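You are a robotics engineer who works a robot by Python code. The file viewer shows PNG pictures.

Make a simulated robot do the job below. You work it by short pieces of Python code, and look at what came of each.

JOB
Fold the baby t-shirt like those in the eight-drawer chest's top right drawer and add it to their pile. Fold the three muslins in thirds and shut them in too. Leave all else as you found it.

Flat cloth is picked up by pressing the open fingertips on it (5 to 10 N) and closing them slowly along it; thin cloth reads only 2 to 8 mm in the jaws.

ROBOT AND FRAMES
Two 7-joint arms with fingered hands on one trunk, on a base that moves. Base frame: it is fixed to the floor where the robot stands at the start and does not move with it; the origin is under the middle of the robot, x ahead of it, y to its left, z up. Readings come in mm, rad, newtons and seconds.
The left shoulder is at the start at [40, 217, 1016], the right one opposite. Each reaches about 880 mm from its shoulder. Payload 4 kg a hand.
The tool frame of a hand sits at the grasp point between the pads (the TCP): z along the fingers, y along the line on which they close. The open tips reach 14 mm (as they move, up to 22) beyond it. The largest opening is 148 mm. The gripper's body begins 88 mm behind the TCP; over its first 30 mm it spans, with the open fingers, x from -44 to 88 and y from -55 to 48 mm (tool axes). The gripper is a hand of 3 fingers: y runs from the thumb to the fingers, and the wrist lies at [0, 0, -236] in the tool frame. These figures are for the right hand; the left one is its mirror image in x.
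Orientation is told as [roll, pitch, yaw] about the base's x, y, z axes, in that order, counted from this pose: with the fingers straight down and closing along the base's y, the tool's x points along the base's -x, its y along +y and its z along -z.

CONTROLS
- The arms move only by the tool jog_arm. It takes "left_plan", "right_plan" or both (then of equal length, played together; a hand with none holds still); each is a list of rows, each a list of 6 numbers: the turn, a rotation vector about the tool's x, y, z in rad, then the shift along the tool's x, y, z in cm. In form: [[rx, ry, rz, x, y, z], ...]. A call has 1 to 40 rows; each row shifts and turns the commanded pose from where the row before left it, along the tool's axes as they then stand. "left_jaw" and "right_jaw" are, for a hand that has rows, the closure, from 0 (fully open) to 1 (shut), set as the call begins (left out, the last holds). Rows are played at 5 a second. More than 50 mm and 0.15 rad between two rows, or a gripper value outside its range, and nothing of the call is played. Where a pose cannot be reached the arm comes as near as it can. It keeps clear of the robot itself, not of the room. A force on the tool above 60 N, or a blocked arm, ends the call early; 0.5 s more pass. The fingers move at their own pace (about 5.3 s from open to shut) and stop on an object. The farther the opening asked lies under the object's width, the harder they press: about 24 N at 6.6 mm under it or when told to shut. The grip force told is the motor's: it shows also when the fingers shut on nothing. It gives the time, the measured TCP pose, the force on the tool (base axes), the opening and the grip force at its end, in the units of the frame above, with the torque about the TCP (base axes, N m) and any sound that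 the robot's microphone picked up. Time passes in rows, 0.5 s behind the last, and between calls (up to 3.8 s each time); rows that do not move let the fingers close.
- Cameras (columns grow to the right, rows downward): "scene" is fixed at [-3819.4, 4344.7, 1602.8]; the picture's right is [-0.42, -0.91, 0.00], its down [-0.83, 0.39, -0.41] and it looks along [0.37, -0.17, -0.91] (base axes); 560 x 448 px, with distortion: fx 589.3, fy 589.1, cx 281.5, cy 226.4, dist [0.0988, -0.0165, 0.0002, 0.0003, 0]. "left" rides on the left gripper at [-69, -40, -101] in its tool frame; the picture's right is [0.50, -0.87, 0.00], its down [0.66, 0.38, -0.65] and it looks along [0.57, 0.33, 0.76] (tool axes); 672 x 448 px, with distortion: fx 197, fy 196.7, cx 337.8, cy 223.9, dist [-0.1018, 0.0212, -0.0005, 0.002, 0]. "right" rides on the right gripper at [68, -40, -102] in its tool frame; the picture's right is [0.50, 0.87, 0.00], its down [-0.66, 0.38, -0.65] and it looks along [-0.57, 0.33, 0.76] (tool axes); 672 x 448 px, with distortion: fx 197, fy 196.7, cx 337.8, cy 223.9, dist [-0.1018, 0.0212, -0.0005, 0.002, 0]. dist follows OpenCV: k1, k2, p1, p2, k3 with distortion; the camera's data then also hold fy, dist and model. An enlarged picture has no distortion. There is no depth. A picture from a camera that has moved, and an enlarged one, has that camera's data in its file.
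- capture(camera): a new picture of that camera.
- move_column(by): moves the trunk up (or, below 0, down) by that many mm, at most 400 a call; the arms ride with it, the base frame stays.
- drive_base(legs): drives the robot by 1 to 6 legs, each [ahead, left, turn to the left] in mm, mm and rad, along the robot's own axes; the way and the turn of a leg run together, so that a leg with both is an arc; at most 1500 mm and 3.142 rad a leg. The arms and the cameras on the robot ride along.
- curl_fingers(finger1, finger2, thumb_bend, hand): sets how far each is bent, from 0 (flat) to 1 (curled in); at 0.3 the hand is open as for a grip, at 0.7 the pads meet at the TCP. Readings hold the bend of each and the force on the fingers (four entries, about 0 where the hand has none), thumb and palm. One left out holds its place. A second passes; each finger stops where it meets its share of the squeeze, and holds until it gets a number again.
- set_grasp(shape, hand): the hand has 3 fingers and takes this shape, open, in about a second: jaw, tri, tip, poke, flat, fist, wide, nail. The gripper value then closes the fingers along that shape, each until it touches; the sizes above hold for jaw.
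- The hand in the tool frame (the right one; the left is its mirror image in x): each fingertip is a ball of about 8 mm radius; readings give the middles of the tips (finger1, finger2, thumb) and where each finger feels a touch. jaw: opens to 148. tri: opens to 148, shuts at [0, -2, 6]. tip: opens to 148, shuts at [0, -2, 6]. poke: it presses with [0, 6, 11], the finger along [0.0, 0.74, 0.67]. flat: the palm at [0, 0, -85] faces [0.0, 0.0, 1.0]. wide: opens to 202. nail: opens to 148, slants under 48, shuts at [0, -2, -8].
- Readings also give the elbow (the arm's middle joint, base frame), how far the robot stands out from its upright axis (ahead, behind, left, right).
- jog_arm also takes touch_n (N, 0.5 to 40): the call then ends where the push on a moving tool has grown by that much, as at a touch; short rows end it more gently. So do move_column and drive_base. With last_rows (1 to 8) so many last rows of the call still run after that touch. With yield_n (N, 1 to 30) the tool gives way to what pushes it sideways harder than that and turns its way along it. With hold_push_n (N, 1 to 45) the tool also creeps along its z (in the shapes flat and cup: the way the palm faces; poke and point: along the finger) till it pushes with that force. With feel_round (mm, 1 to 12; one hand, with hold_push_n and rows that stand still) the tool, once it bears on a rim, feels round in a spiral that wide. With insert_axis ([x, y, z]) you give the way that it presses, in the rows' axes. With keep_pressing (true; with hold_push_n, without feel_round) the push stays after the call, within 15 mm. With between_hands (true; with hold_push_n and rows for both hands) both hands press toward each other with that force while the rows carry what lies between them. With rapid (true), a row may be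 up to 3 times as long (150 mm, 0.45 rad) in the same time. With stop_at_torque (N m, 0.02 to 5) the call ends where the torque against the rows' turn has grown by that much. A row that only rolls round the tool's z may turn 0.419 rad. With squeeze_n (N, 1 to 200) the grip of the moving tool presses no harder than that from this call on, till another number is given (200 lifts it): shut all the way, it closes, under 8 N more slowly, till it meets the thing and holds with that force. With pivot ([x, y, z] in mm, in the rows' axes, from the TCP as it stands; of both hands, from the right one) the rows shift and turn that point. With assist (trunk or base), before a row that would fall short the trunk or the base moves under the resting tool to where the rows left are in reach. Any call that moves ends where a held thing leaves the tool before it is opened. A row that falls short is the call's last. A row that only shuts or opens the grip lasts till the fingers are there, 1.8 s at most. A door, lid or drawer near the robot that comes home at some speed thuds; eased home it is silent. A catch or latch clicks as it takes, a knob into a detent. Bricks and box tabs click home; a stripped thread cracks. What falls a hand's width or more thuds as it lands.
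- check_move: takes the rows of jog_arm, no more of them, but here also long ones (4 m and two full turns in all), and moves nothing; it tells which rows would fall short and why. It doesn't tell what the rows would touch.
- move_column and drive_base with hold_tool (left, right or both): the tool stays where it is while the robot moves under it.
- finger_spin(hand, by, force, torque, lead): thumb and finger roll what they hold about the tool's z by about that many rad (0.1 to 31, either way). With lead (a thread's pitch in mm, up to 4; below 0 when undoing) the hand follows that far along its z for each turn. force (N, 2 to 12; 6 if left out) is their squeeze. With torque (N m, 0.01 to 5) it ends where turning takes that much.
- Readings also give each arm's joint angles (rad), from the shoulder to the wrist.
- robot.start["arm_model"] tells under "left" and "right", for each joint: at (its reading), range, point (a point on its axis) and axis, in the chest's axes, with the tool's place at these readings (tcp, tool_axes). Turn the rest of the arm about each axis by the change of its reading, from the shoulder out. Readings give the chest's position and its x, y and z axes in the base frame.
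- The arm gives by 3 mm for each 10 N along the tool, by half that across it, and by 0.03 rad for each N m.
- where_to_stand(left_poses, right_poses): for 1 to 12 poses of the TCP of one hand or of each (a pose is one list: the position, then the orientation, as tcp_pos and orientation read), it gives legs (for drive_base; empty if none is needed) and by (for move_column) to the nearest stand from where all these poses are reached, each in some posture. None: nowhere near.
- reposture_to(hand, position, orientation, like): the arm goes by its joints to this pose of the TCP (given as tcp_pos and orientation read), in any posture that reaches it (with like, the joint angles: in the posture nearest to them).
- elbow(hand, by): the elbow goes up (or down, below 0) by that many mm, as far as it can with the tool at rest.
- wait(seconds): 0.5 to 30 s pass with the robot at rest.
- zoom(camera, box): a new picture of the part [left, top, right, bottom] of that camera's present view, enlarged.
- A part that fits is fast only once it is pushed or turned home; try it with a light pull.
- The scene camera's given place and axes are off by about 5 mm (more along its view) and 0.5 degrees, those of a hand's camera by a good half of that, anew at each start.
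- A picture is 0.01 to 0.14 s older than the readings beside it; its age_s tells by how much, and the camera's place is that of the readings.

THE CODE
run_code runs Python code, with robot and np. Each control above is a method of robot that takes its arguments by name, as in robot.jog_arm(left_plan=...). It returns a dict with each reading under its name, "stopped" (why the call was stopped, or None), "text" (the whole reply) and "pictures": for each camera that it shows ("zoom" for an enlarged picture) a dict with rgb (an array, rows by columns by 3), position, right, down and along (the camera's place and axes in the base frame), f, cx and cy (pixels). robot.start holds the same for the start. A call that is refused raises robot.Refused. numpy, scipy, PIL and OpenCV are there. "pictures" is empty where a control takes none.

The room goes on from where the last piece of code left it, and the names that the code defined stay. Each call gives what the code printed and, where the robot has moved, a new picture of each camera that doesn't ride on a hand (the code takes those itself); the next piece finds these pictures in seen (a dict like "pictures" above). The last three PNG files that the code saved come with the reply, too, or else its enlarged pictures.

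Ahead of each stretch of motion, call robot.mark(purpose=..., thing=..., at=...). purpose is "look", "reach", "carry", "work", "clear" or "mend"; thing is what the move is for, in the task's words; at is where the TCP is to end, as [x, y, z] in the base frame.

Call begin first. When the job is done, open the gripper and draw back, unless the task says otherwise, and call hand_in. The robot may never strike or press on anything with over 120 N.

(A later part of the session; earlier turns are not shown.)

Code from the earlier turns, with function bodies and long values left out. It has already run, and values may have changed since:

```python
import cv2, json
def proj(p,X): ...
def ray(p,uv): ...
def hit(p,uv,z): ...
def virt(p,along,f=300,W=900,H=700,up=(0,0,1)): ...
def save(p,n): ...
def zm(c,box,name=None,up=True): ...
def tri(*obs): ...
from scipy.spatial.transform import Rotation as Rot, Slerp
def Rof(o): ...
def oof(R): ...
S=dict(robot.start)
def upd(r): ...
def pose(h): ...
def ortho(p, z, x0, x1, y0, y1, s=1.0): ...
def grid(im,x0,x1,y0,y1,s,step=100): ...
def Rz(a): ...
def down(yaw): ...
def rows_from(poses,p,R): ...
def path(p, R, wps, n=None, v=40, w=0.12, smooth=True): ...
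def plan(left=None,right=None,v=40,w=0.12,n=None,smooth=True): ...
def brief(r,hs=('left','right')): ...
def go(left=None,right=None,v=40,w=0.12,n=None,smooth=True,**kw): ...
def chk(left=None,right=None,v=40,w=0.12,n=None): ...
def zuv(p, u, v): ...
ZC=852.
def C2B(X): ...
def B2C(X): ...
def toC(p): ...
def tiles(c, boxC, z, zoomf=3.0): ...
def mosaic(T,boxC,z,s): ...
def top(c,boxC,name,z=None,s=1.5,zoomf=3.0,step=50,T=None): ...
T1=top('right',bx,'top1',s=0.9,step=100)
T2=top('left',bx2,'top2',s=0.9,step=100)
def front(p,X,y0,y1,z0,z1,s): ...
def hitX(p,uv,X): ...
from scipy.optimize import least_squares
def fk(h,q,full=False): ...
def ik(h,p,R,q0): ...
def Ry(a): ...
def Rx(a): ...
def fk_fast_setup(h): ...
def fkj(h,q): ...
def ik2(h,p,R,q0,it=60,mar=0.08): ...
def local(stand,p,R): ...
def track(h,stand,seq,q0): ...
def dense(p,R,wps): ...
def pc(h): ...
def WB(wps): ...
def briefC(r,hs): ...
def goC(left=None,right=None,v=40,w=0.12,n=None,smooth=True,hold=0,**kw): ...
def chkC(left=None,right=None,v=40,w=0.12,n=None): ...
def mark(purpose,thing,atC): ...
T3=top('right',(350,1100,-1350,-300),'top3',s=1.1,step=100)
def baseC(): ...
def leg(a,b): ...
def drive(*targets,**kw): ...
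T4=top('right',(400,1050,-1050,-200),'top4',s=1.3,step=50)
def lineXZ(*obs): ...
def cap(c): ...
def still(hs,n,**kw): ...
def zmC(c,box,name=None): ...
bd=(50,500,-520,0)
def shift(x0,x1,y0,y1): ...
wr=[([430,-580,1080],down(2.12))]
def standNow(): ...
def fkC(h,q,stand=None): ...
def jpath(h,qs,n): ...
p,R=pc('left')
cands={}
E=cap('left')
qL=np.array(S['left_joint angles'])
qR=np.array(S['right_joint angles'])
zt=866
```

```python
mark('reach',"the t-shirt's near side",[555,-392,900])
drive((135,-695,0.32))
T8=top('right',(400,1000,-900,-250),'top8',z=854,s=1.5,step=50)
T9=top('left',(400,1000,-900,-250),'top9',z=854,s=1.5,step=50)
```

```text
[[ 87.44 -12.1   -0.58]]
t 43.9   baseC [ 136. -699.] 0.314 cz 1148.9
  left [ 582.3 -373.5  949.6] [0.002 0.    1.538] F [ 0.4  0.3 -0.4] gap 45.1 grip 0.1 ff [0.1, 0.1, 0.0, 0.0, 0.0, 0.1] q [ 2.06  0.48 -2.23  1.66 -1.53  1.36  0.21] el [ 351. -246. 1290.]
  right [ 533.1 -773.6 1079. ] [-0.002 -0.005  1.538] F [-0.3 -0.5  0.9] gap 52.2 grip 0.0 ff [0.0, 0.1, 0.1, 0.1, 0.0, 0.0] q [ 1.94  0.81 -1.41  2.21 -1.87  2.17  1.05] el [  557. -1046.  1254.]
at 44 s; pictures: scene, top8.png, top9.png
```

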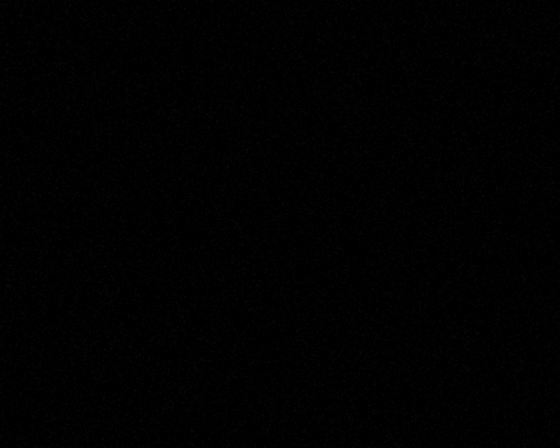

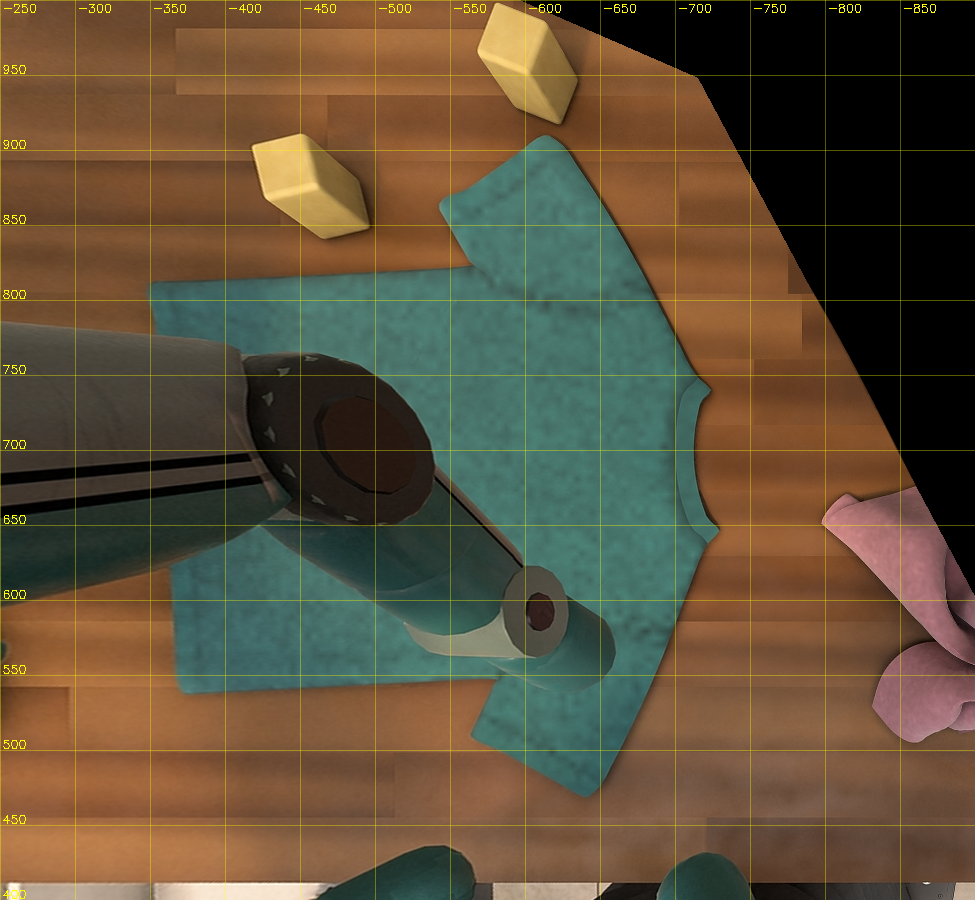

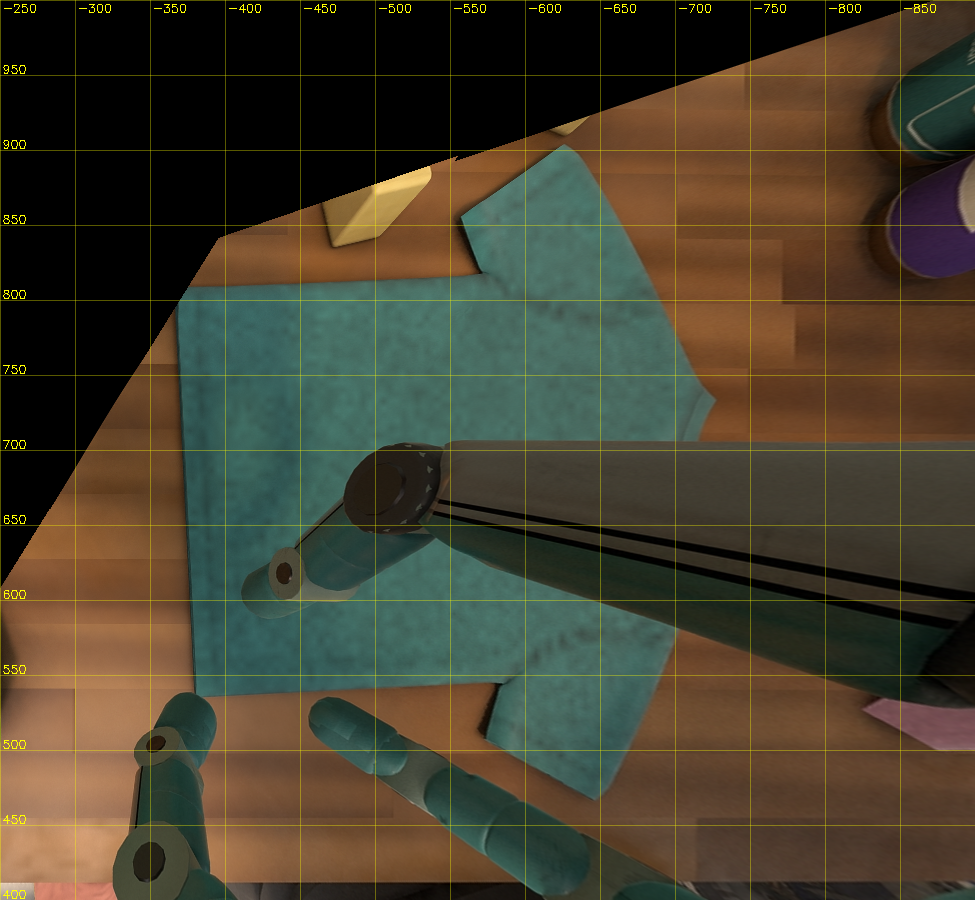

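```python
views=[('right',T1),('left',T2),('right',T3),('right',T4),('right',T8),('left',T9)]
bb=(420,1020,-1250,650);s_=1.0
ims=[mosaic(T,bb,ZC,s_) for _,T in views]
def woodmask(im):
    f=cv2.GaussianBlur(im,(0,0),1).astype(float);r,g_,b=f[...,0],f[...,1],f[...,2]
    return ((r>1.25*g_)&(g_>1.2*b)&(r>45)).astype(np.uint8)
def feat(im):
    g_=np.log(im.astype(np.float32).sum(2)+10);return cv2.GaussianBlur(g_,(0,0),1.5)-cv2.GaussianBlur(g_,(0,0),8)
ms=[cv2.erode(woodmask(i),np.ones((9,9))) for i in ims];fs=[feat(i) for i in ims]
M=[];hw=22;sr=16
for i in range(len(ims)):
  for j in range(i+1,len(ims)):
    mm=cv2.erode(ms[i]*ms[j],np.ones((2*hw+1,2*hw+1)));mm[:hw+sr+1]=0;mm[-hw-sr-1:]=0;mm[:,:hw+sr+1]=0;mm[:,-hw-sr-1:]=0
    pts=cv2.goodFeaturesToTrack(fs[i],60,0.05,25,mask=mm,blockSize=21)
    n=0
    if pts is None: continue
    for u,v in pts[:,0].astype(int):
        m=cv2.matchTemplate(fs[j][v-hw-sr:v+hw+sr+1,u-hw-sr:u+hw+sr+1],fs[i][v-hw:v+hw+1,u-hw:u+hw+1],cv2.TM_CCOEFF_NORMED)
        a_,b_=np.unravel_index(m.argmax(),m.shape)
        if m.max()<0.85 or min(a_,b_)<3 or max(a_,b_)>2*sr-3: continue
        if m.max()-max(m[a_,b_-3],m[a_,b_+3],m[a_-3,b_],m[a_+3,b_])<0.03: continue
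        dv=a_-sr+0.5*(m[a_-1,b_]-m[a_+1,b_])/(m[a_-1,b_]-2*m[a_,b_]+m[a_+1,b_]);du=b_-sr+0.5*(m[a_,b_-1]-m[a_,b_+1])/(m[a_,b_-1]-2*m[a_,b_]+m[a_,b_+1])
        M.append((i,j,np.array([bb[1]-v,bb[3]-u,ZC]),np.array([bb[1]-v-dv,bb[3]-u-du,ZC])));n+=1
    print(i,j,n,end=' | ')
def corr(p,c):
    A_=np.stack([p['right'],p['down'],p['along']],1)
    return p['position']+A_@c[3:],A_@Rot.from_rotvec(c[:3]/1000).as_matrix()@A_.T
def res(x,full=False):
    cs={'left':x[:6],'right':x[6:12]};zc=x[12]
    cc=[corr(T[0],cs[h]) for h,T in views];out=[]
    for i,j,a_,b_ in M:
        q=[]
        for k,X in((i,a_),(j,b_)):
            d=cc[k][1]@(X-views[k][1][0]['position']);q.append(cc[k][0]+d*(zc-cc[k][0][2])/d[2])
        out.append((q[0]-q[1])[:2])
    out=np.array(out).ravel()
    return out if full else np.concatenate([out/1.0,x[:3]/4,x[3:6]/2,x[6:9]/4,x[9:12]/2])
x0=np.r_[np.zeros(12),ZC];sol=least_squares(res,x0,loss='soft_l1')
print('\n',len(M),np.round(sol.x,2),np.median(np.abs(res(x0,True))),np.median(np.abs(res(sol.x,True))))
```

```text
0 1 18 | 0 2 15 | 0 3 14 | 0 4 13 | 0 5 8 | 1 2 8 | 1 3 8 | 1 4 0 | 2 3 6 | 2 4 7 | 2 5 7 | 3 4 10 | 3 5 6 | 4 5 3 | 
 123 [-7.6900e+00  3.6800e+00 -2.6000e-01  4.6000e-01 -1.6100e+00 -1.4600e+00
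  1.5000e+00  8.3000e-01  3.3500e+00  7.9000e-01 -6.3000e-01  3.6000e-01
  8.5438e+02] 3.0373935485042693 0.23589830745089557
at 44 s; pictures: none, as the robot has not moved
```

```python
CAL={'left':sol.x[:6].copy(),'right':sol.x[6:12].copy()};ZC=float(sol.x[12])
def fix(p,c):
    q=dict(p);pos,Rm=corr(p,CAL[c]);q['position']=pos
    for k in('right','down','along'): q[k]=Rm@p[k]
    return q
def fixT(T,c): return (fix(T[0],c),[fix(p,c) for p in T[1]])
_tiles=tiles
def tiles(c,boxC,z,zoomf=3.0): return fixT(_tiles(c,boxC,z,zoomf),c)
def cap(c): return fix(toC(robot.capture(camera=c)['pictures'][c]),c)
def zmC(c,box,name=None): return fix(toC(zm(c,box,name)),c)
bs=(430,950,-780,-320)
for nm,T,c in(('a',T4,'right'),('b',T8,'right'),('c',T9,'left')):
    save(grid(mosaic(fixT(T,c),bs,ZC+3,1.6),*bs,1.6,50),nm)
```

```text
at 44 s; pictures: a.png, b.png, c.png
```

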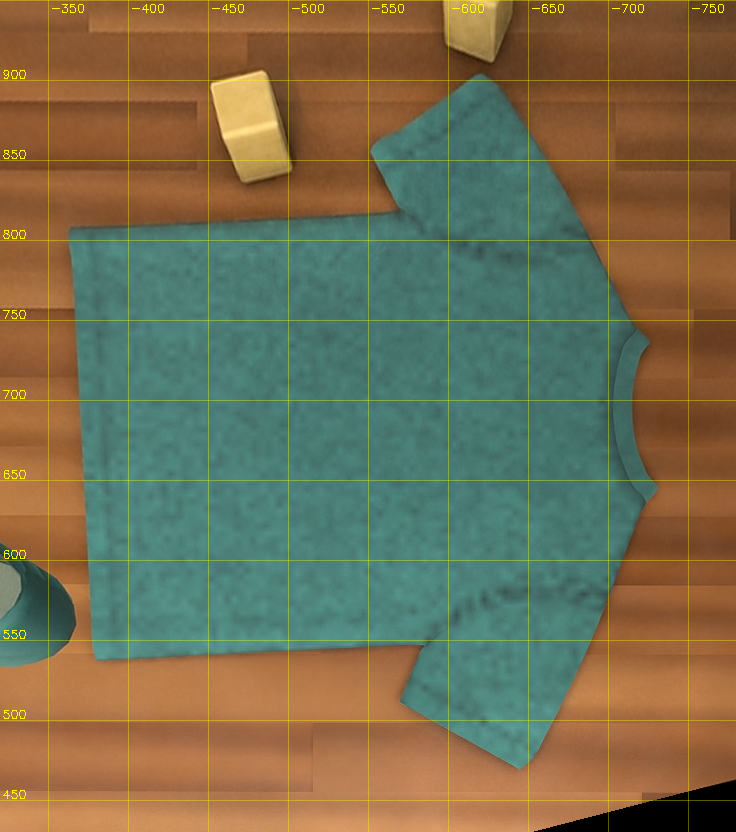

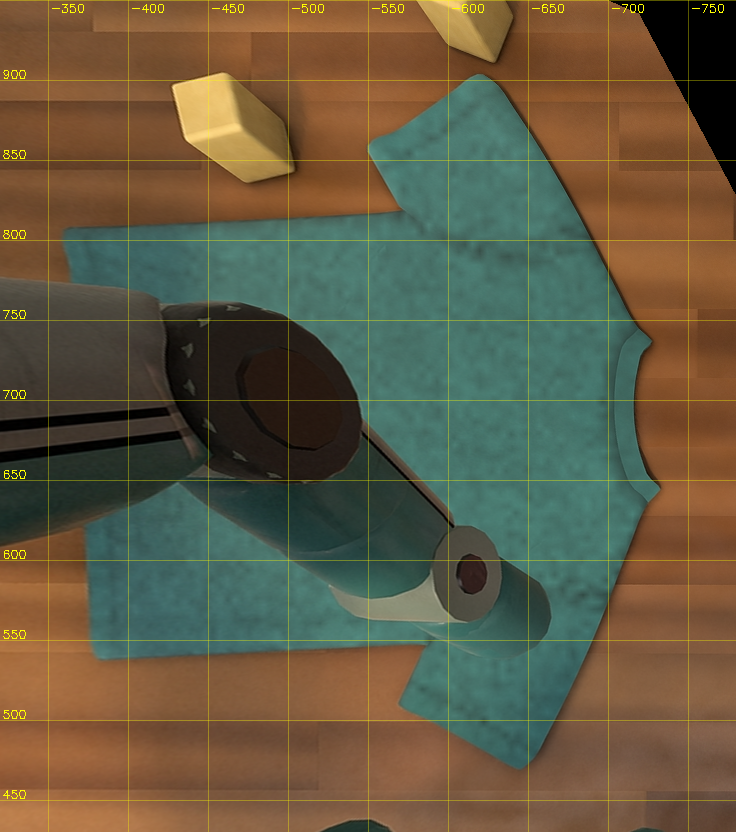

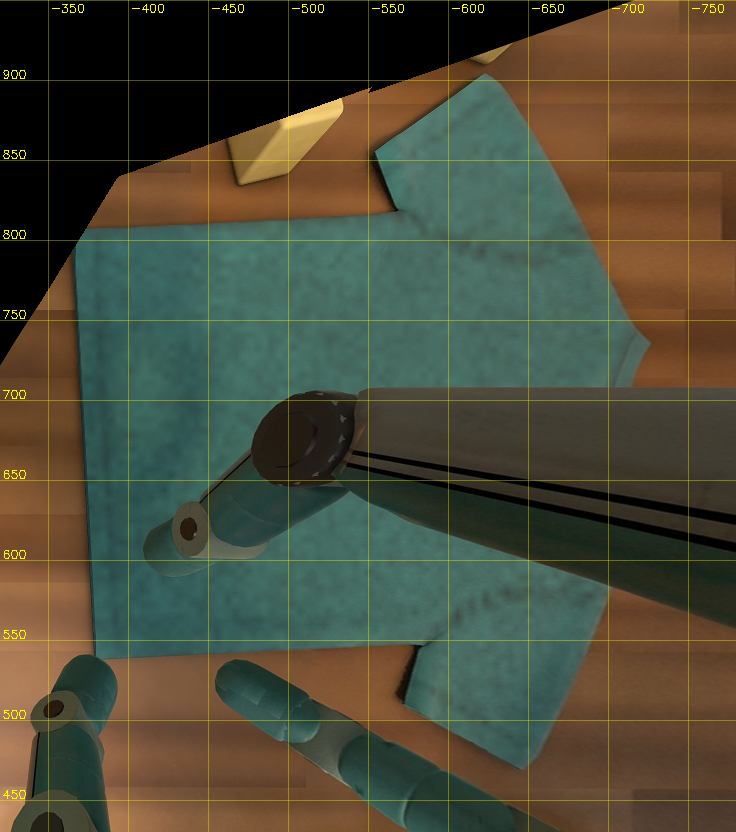

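```python
gl=np.array([548.2,-398.8,877]);gr=np.array([504.5,-625.5,878]);Rl=down(np.pi/2+0.05);Rr=down(1.118)
mark('reach',"the t-shirt's near hem corner and sleeve",gl-[0,0,8])
goC(left=[(gl+[0,0,25],Rl),(gl,Rl)],right=[(gr+[0,0,35],Rr),(gr,Rr)],v=35,right_jaw=0.7)
still(['left','right'],5,hold_push_n=7)
def both(box=(200,90,470,270),name='both',hs=('left','right')):
    ims=[np.ascontiguousarray(robot.zoom(camera=h,box=list(box))['pictures']['zoom']['rgb'][::-1,::-1]) for h in hs]
    save(np.concatenate(ims,1),name)
both()
print(S['left_fingertips'],S['right_fingertips'])
```

```text
t 46.3   baseC [ 136. -699.] 0.314 cz 1148.5
  left [ 547.1 -397.8  877.5] [0.002 0.002 1.62 ] F [ 0.8 -0.  -0.1] gap 45.1 grip 0.2 ff [0.0, 0.1, 0.0, 0.0, 0.1, 0.0] q [ 1.92  0.51 -2.21  1.83 -1.7   1.24  0.56] el [ 359. -234. 1247.]
  right [ 503.5 -624.8  878.2] [-0.003 -0.002  1.115] F [-0.6  0.5  0.1] gap 43.5 grip 0.1 ff [0.0, 0.0, 0.0, 0.0, 0.0, 0.0] q [ 1.46  0.37 -1.56  2.13 -2.31  1.95  1.89] el [ 605. -885. 1112.]
t 47.9   baseC [ 136. -699.] 0.314 cz 1148.5
  left [ 548.4 -398.2  870.2] [-0.009  0.002  1.622] F [1.  1.2 7.8] gap 45.4 grip 0.0 ff [0.1, 0.8, 0.0, 0.1, 0.0, 0.0] q [ 1.91  0.51 -2.22  1.83 -1.72  1.22  0.58] el [ 361. -234. 1242.]
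  right [ 503.9 -624.4  871.3] [-0.003 -0.004  1.117] F [-0.3 -0.   5.9] gap 44.2 grip 0.1 ff [0.1, 0.0, 0.0, 0.1, 0.0, 0.0] q [ 1.45  0.37 -1.57  2.13 -2.33  1.94  1.89] el [ 604. -885. 1107.]
  >> left_mean force: [0.59, 0.74, 4.24]
  >> left_touch: [-, [23.8, 17.7, 15.2], -]
  >> right_mean force: [-0.23, 0.1, 2.77]
[[-26.9, 15.2, 5.8], [25.3, 15.4, 6.2], [-0.3, -30.0, 5.7]] [[25.9, 15.7, 5.5], [-26.0, 15.2, 6.0], [0.2, -30.1, 5.6]]
at 48 s; pictures: scene, both.png
```

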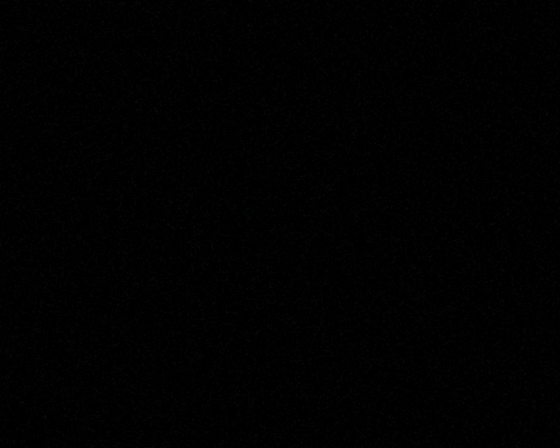

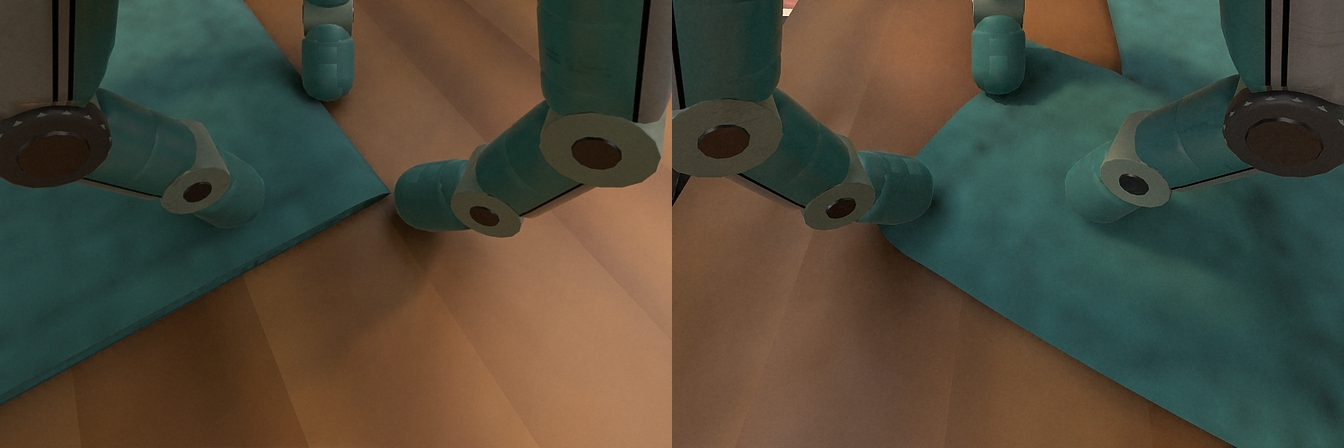

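```python
still(['left','right'],9,hold_push_n=7,left_jaw=1.0,right_jaw=1.0)
both()
print(S['left_fingertips'],S['right_fingertips'])
```

```text
t 52.1   baseC [ 136. -699.] 0.314 cz 1148.5
  left [ 547.6 -398.8  870.6] [0.    0.002 1.62 ] F [ 0.3 -0.1  6.3] gap 3.2 grip 23.9 ff [0.1, 3.3, 0.0, 0.0, 0.0, 0.1] q [ 1.91  0.5  -2.22  1.83 -1.72  1.23  0.57] el [ 362. -235. 1242.]
  right [ 504.1 -624.7  872.5] [-0.003 -0.004  1.117] F [-0.2 -0.   7.6] gap 0.0 grip 24.0 ff [0.0, 0.0, 0.0, 0.0, 0.0, 0.0] q [ 1.45  0.38 -1.57  2.13 -2.33  1.94  1.89] el [ 604. -885. 1108.]
  >> left_mean force: [-0.04, -0.02, 6.44]
  >> left_touch: [-, [4.8, 6.9, 15.5], -]
  >> right_mean force: [0.08, -0.05, 6.67]
[[-6.9, 2.4, 6.0], [8.0, 2.7, 7.2], [-0.8, -11.1, 5.1]] [[8.0, 6.1, 5.7], [-7.9, 6.0, 6.2], [-0.5, -6.4, 6.7]]
at 52 s; pictures: scene, both.png
```

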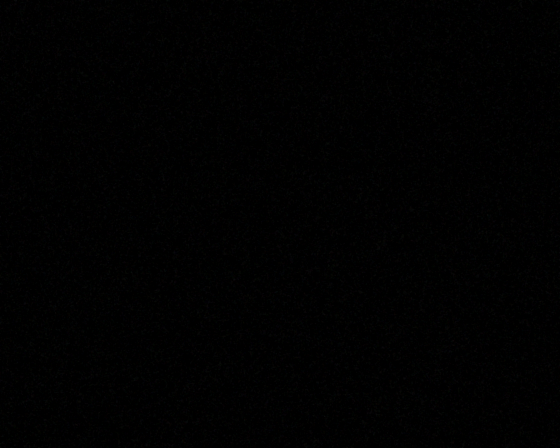

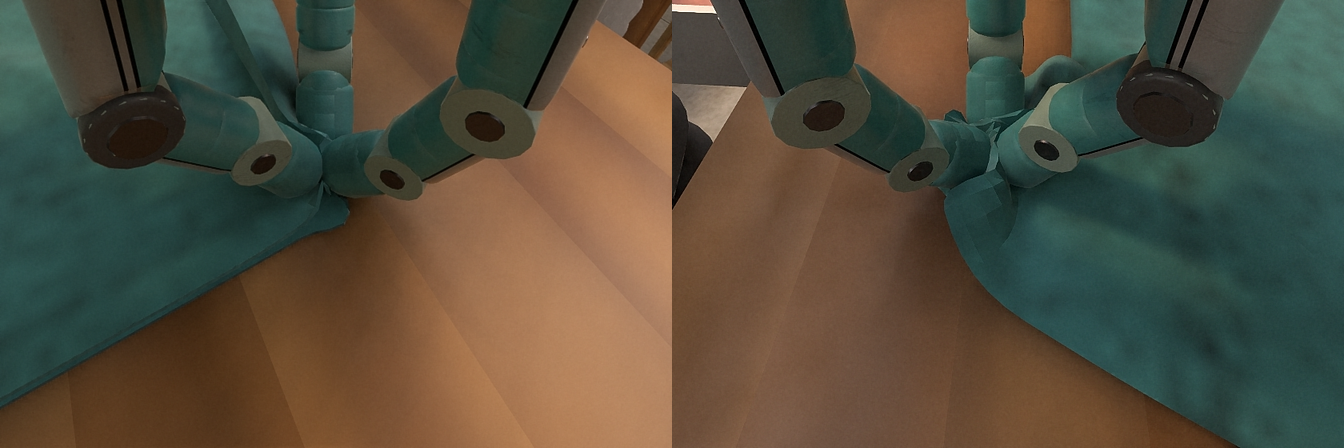

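```python
pl,Rl=pc('left');pr,Rr=pc('right')
mark('work','the t-shirt (draw it near, then fold the near side)',[468,-398,882])
Rl2=down(np.pi/2);Rr2=down(1.068)
goC(left=[(pl+[-8,0,12],Rl),([468,-398,882],Rl2)],right=[(pr+[-8,0,12],Rr),([415,-632.7,884],Rr2)],v=12)
both()
bs=(380,900,-800,-300)
def two(box,name='two',z=None,s=1.3,step=50,hs=('left','right'),zoomf=3.0):
    z=ZC+3 if z is None else z
    Ts={h:tiles(h,box,z,zoomf) for h in hs}
    save(np.concatenate([grid(mosaic(Ts[h],box,z,s),*box,s,step) for h in hs],1),name);return Ts
TT=two(bs)
```

```text
t 54.5   baseC [ 136. -699.] 0.314 cz 1149.2
  left [ 468.  -396.8  878.9] [ 0.004 -0.002  1.573] F [ 0.7 -0.4  0. ] gap 3.2 grip 23.9 ff [0.1, 0.0, 0.0, 0.0, 0.0, 0.0] q [ 1.95  0.65 -2.21  2.14 -1.87  1.27  0.72] el [ 320. -198. 1247.]
  right [ 414.8 -631.9  881.9] [0.005 0.004 1.072] F [-0.3  1.1  0. ] gap 0.0 grip 23.6 ff [0.0, 0.0, 0.0, 0.2, 0.0, 0.0] q [ 1.41  0.25 -1.54  2.36 -2.38  2.06  2.22] el [ 599. -840. 1094.]
at 54 s; pictures: scene, both.png, two.png
```

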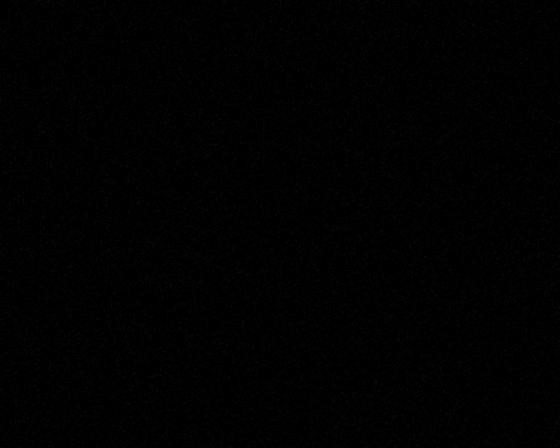

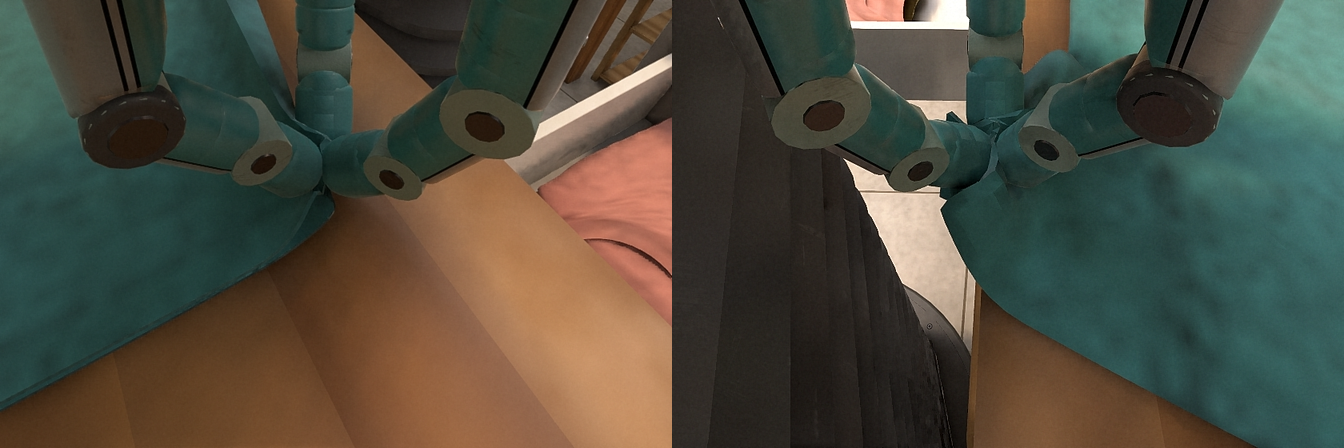

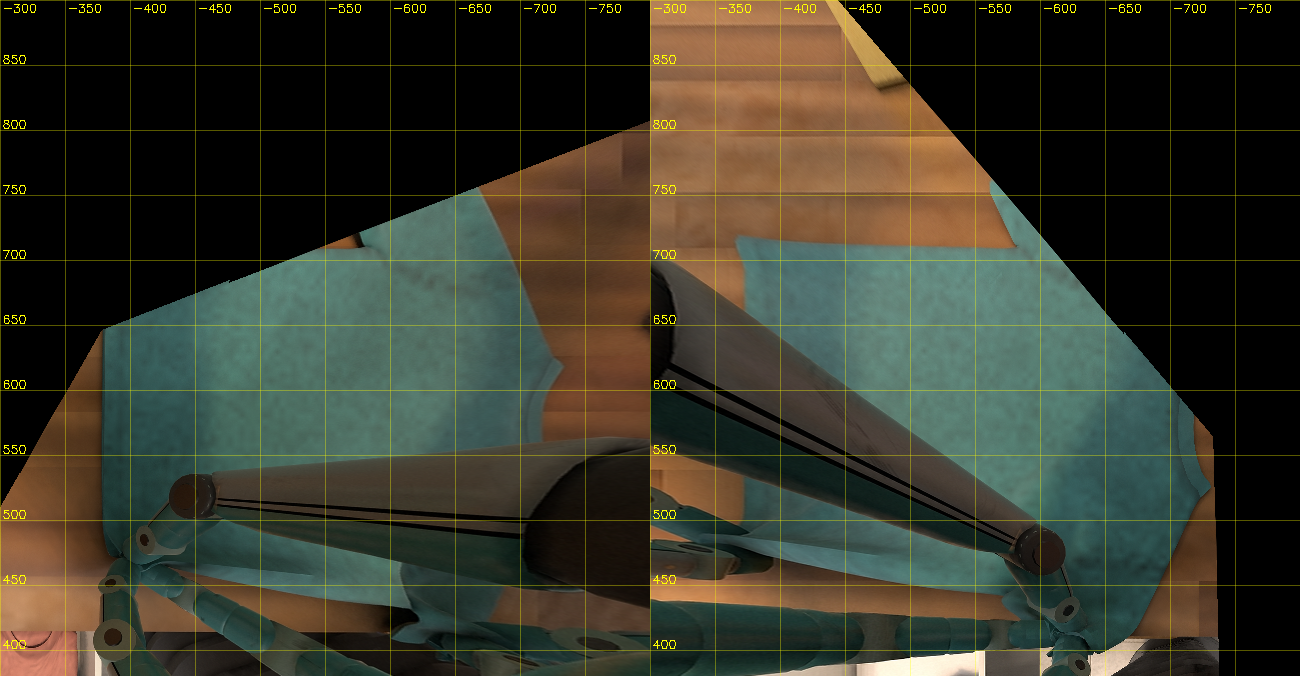

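```python
def arc(p0,p1,h,Rfun,n=8,skew=0.0):
    p0=np.array(p0,float);p1=np.array(p1,float);out=[]
    for t in np.linspace(0,1,n+1)[1:]:
        u=(1-np.cos(np.pi*t))/2
        out.append((p0+(p1-p0)*u+[0,0,h*np.sin(np.pi*t)],Rfun(t)))
    return out
def goN(left=None,right=None,hold=0,show=True,**kw):
    # explicit poses, one a row
    pl={}
    for h,x in(('left',left),('right',right)):
        if x is not None: pl[h+'_plan']=rows_from(WB([(np.array(p,float),R) for p,R in x]),*pose(h))+[[0.]*6]*hold
    r=upd(robot.jog_arm(**pl,**kw))
    if show: briefC(r,[k[:-5] for k in pl])
    return r
def chkN(left=None,right=None):
    pl={}
    for h,x in(('left',left),('right',right)):
        if x is not None: pl[h+'_plan']=rows_from(WB([(np.array(p,float),R) for p,R in x]),*pose(h))
    t=robot.check_move(**pl)['text'];t='\n'.join(l for l in t.split('\n') if 'fingertips' not in l);print(t);return 'every row is in reach' in t
pl,Rl=pc('left');pr,Rr=pc('right')
a30=np.radians(30)
LW=arc(pl,[536,-398,886],20,lambda t:Ry(a30*t)@down(np.pi/2),n=16)
RW=arc(pr,[580,-635,888],62,lambda t:Ry(a30*t)@down(1.07+(2.07-1.07)*t),n=16)
mark('work',"the t-shirt's near side",[580,-635,888])
if chkN(LW,RW): goN(LW,RW)
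both()
TT=two(bs)
```

```text
every row is in reach
t 58.4   baseC [ 136. -699.] 0.314 cz 1148.9
  left [ 536.4 -399.1  886.9] [0.518 0.002 1.571] F [1.3 0.1 0. ] gap 3.5 grip 24.2 ff [0.1, 0.0, 0.0, 0.1, 0.0, 0.0] q [ 1.81  0.28 -2.23  1.31 -1.49  1.86 -0.13] el [ 417. -297. 1215.]
  right [ 580.  -636.5  888. ] [ 0.463 -0.241  2.014] F [0.5 1.4 0.9] gap 0.0 grip 23.8 ff [0.0, 0.1, 0.1, 0.0, 0.0, 0.0] q [ 1.49  0.42 -1.61  1.47 -1.77  1.95  0.22] el [ 605. -903. 1121.]
at 62 s; pictures: scene, both.png, two.png
```

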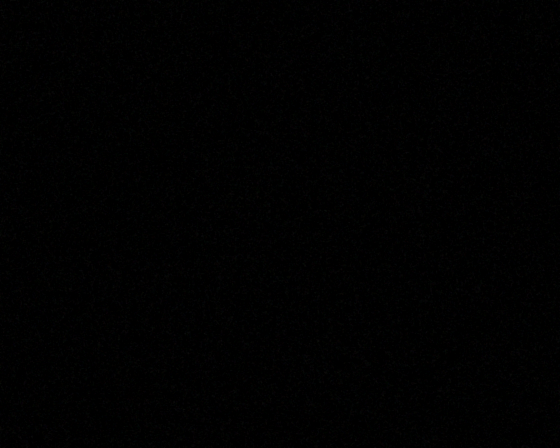

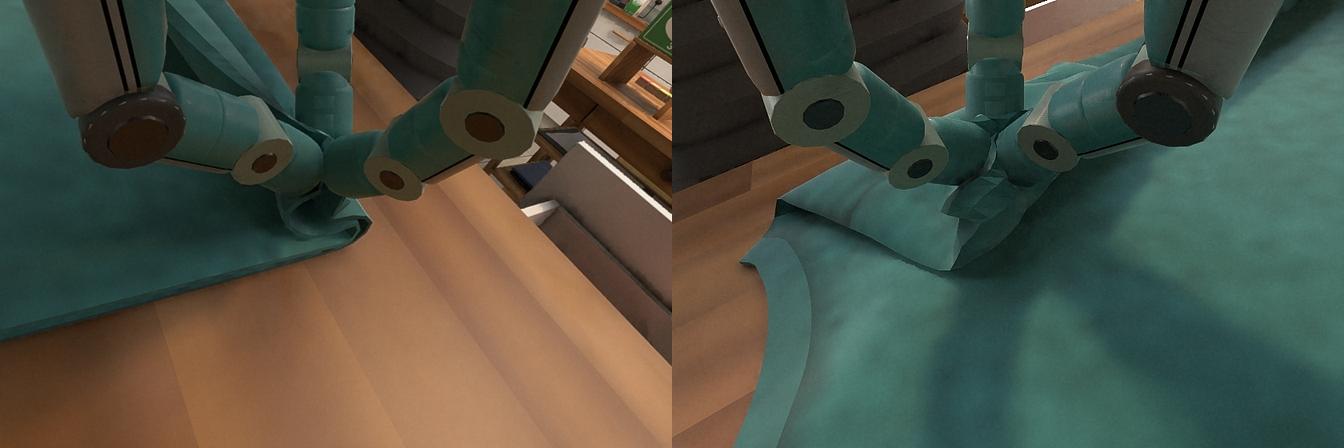

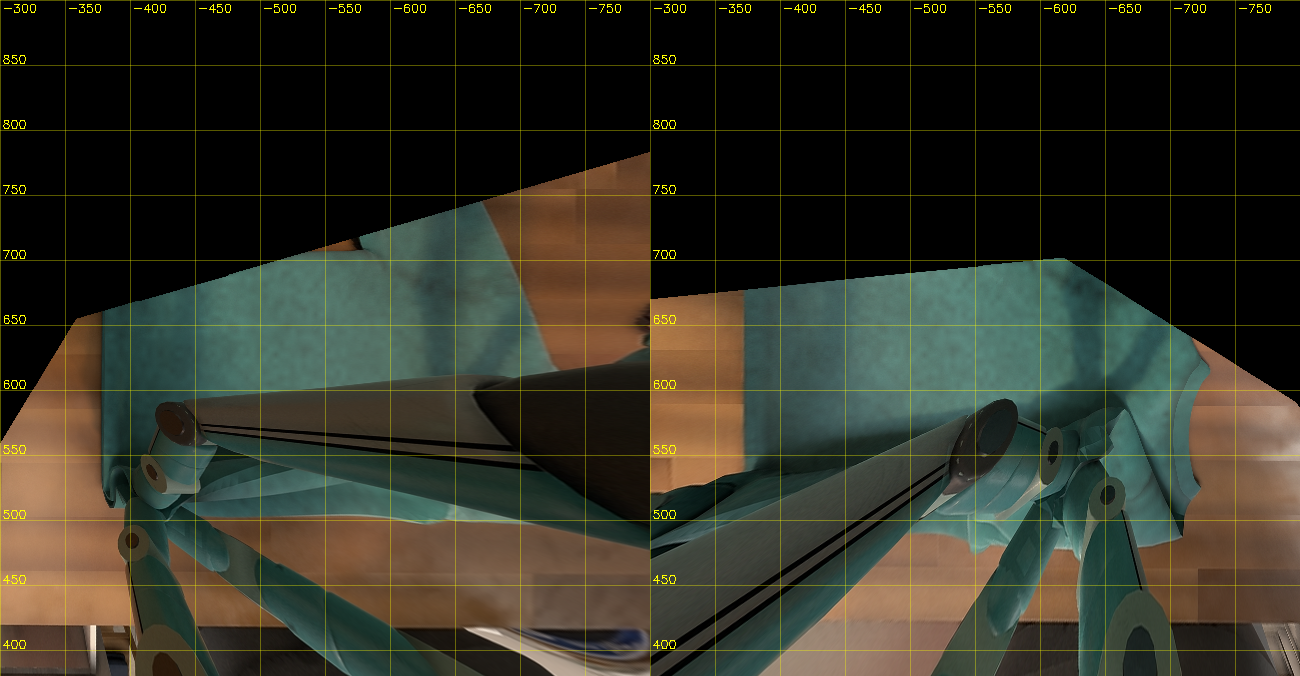

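```python
pl,Rl=pc('left');pr,Rr=pc('right')
goC(left=[([533,-398,881],Rl)],right=[([594,-635,886],Rr)],n=3)
mark('clear',"the t-shirt's near side",[690,-398,960])
goC(left=[([548,-398,892],Rl)],right=[([612,-630,897],Rr)],n=7,smooth=False,left_jaw=0.7,right_jaw=0.7)
both()
goC(left=[([570,-398,925],Rl),([660,-398,980],down(np.pi/2))],right=[([635,-630,930],Rr),([740,-650,1000],down(2.03))],v=30)
TT=two(bs)
```

```text
t 62.9   baseC [ 136. -699.] 0.314 cz 1148.9
  left [ 533.3 -398.2  880.9] [0.517 0.002 1.571] F [ 1.6 -0.3  1.2] gap 3.5 grip 24.0 ff [0.1, 0.0, 0.0, 0.0, 0.0, 0.0] q [ 1.8   0.29 -2.23  1.32 -1.5   1.84 -0.11] el [ 417. -295. 1212.]
  right [ 593.6 -634.9  885.6] [ 0.464 -0.241  2.012] F [0.7 1.5 1.2] gap 0.0 grip 23.8 ff [0.1, 0.1, 0.1, 0.0, 0.1, 0.0] q [ 1.5   0.41 -1.63  1.4  -1.77  1.96  0.16] el [ 606. -896. 1123.]
t 64.9   baseC [ 136. -699.] 0.314 cz 1148.9
  left [ 547.6 -397.6  892.2] [ 0.518 -0.     1.571] F [ 1.   0.9 -0.3] gap 44.2 grip 0.0 ff [0.0, 0.0, 0.0, 0.1, 0.0, 0.0] q [ 1.81  0.26 -2.24  1.24 -1.49  1.9  -0.18] el [ 422. -306. 1216.]
  right [ 612.2 -630.5  896.9] [ 0.464 -0.241  2.012] F [0.3 1.  0. ] gap 45.4 grip 0.1 ff [0.0, 0.0, 0.0, 0.0, 0.1, 0.0] q [ 1.53  0.38 -1.65  1.31 -1.76  2.    0.07] el [ 606. -885. 1134.]
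t 66.8   baseC [ 136. -699.] 0.314 cz 1149.0
  left [ 660.2 -398.3  979.6] [0.005 0.    1.569] F [-0.1  0.1  0.1] gap 44.2 grip 0.1 ff [0.0, 0.0, 0.0, 0.0, 0.0, 0.0] q [ 1.92  0.32 -2.01  1.25 -1.64  1.65  0.  ] el [ 401. -292. 1260.]
  right [ 741.  -649.3 1000.4] [ 0.000e+00 -2.000e-03  2.028e+00] F [-0.1  0.4  0.7] gap 45.4 grip 0.0 ff [0.0, 0.0, 0.0, 0.0, 0.0, 0.1] q [ 1.81  0.4  -1.72  1.26 -1.97  1.93  0.08] el [ 598. -895. 1228.]
at 67 s; pictures: scene, both.png, two.png
```

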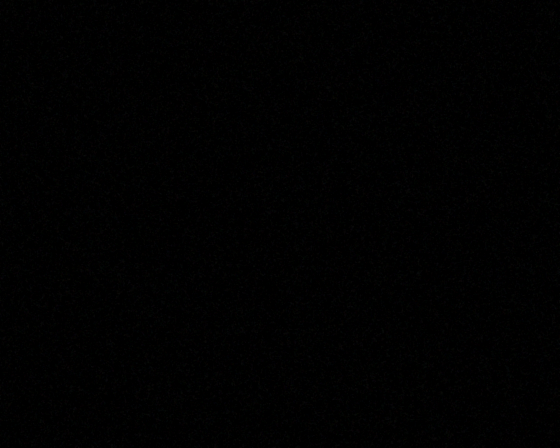

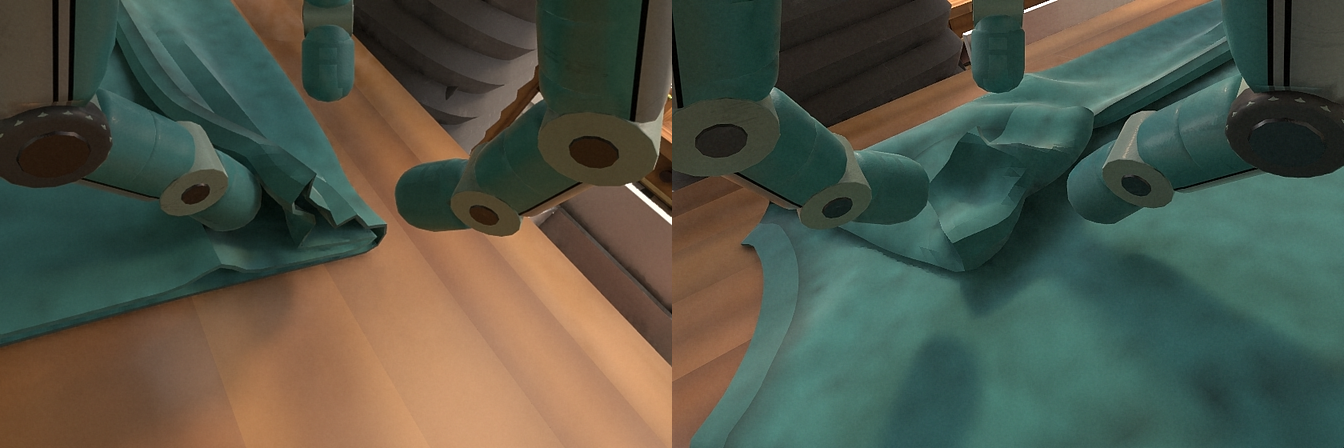

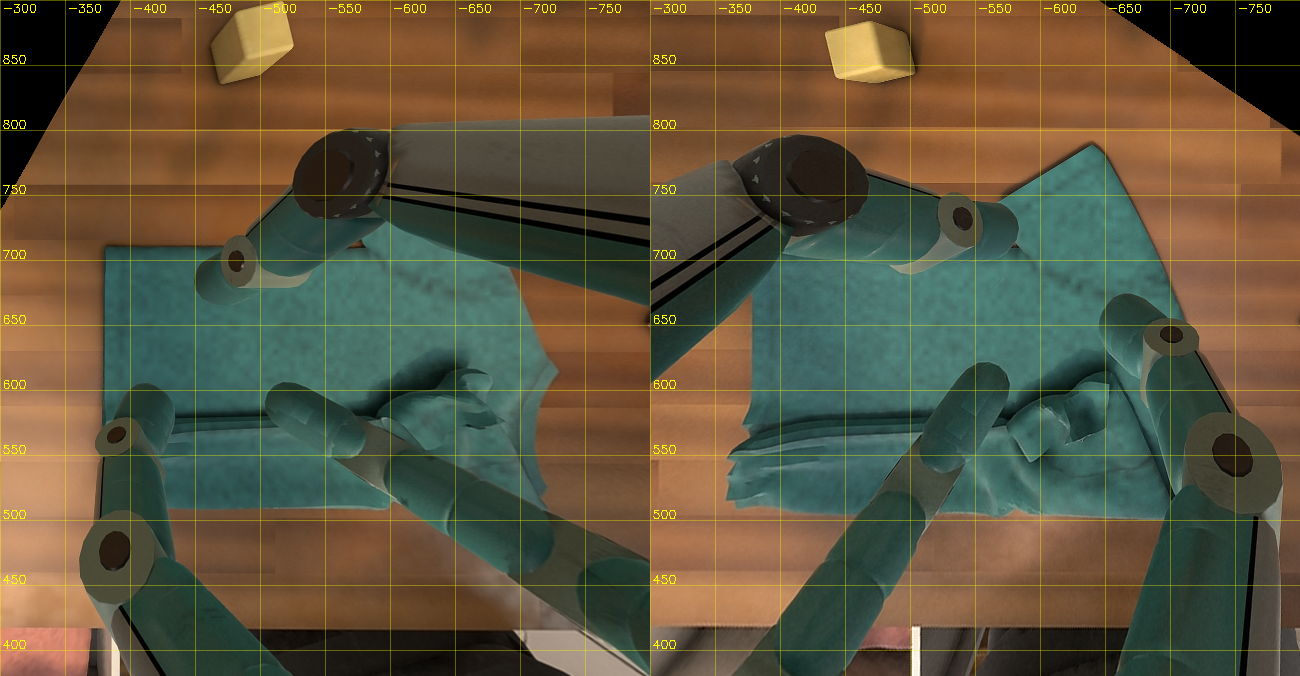

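```python
def look(c,X,half=60,name=None,f=None):
    # upright enlarged view centred on point X (counter frame); half = half-width in mm
    base=cap(c);X=np.array(X,float);uv=proj(base,X);d=X-base['position'];dist=np.linalg.norm(d)
    r=np.cross(d,[0,0,1]);r/=np.linalg.norm(r);dn=np.cross(d/dist,r)
    q=proj(base,[X+a*half*r+b*half*0.7*dn for a in(-1,1) for b in(-1,1)])
    w=max(np.ptp(q[:,0]),1.5*np.ptp(q[:,1]),60);w=min(w,672);h=w/1.5
    c0=(q.max(0)+q.min(0))/2;u0=float(np.clip(c0[0]-w/2,0,672-w));v0=float(np.clip(c0[1]-h/2,0,448-h))
    z=zmC(c,[u0,v0,u0+w,v0+h])
    o=virt(z,d,f=335*dist/half,W=670,H=470)
    if name: save(o,name)
    return o
def looks(lst,name='looks'):
    os_=[look(c,X,h) for c,X,h in lst];ims=[o['rgb'] for o in os_]
    if len(ims)%2: ims.append(np.zeros_like(ims[0]))
    save(np.concatenate([np.concatenate(ims[i:i+2],1) for i in range(0,len(ims),2)],0),name);return os_
o=looks([('left',[550,-400,862],70),('right',[550,-420,862],70),('left',[570,-630,862],90),('right',[570,-630,862],80)])
```

```text
at 67 s; pictures: looks.png
```

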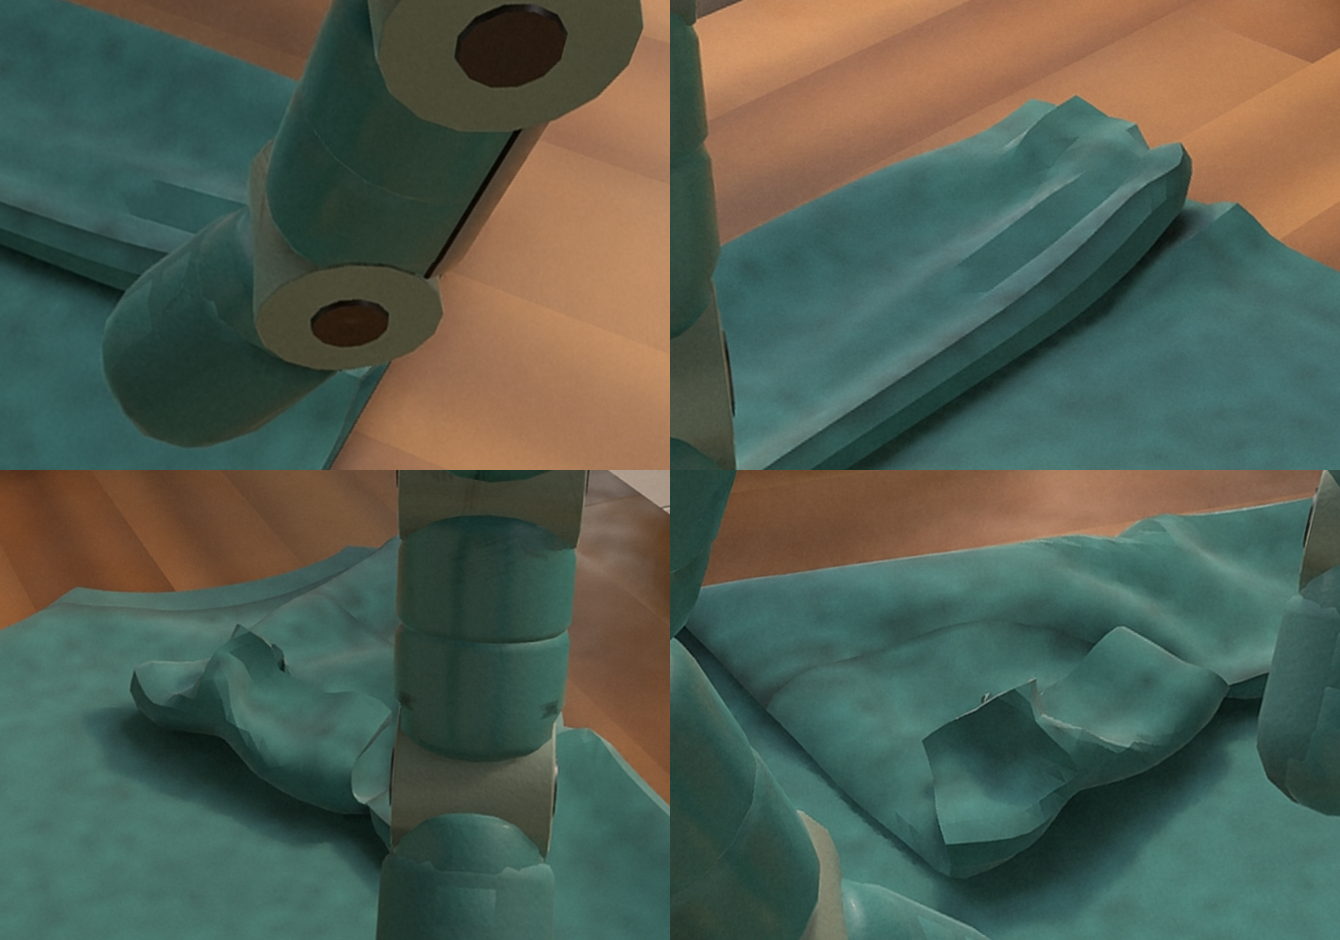

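```python
d=np.array([0.94,0.34,0]);Rs=down(1.92)@Rx(-np.radians(10))
print(Rs@[0,19,6],Rs@[0,-37,6],Rs[:,2])
if (Rs@[0,-37,6])[2]<(Rs@[0,19,6])[2]: Rs=down(1.92)@Rx(np.radians(10))
f0=np.array([592,-615,0])-46*d+[0,0,865+9]   # middle of the two finger balls
s0=f0-Rs@[0,19,6]
print(s0)
mark('work',"the t-shirt's near sleeve (smooth it)",s0+85*d)
goC(right=[(s0+[10,0,45],Rs),(s0,Rs)],v=30,right_jaw=0.62)
both(hs=('right',),name='b1')
goC(right=[(s0+45*d,Rs)],v=10)
o=looks([('left',[590,-620,862],90),('right',[590,-620,862],70)])
```

```text
[-18.56103915  -6.75856293  -2.60953114] [ 33.25968912  12.1107283  -12.33382909] [-0.16316772 -0.05941366 -0.98480775]
[ 565.36302646 -624.59440103  883.20816189]
t 69.0   baseC [ 136. -699.] 0.314 cz 1149.4
  right [ 564.6 -625.7  882.4] [-0.171  0.004  1.92 ] F [-0.1 -0.3  0.4] gap 55.7 grip 0.1 ff [0.0, 0.0, 0.1, 0.1, 0.1, 0.0] q [ 1.55  0.43 -1.66  2.1  -2.39  1.83  1.08] el [ 607. -906. 1141.]
t 70.6   baseC [ 136. -699.] 0.314 cz 1149.4
  right [ 606.6 -609.3  883.9] [-0.173  0.     1.92 ] F [-1.   0.1  0.3] gap 55.7 grip 0.0 ff [0.0, 0.0, 0.0, 0.0, 0.0, 0.1] q [ 1.56  0.42 -1.66  1.94 -2.35  1.78  0.95] el [ 607. -901. 1143.]
at 71 s; pictures: scene, b1.png, looks.png
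```

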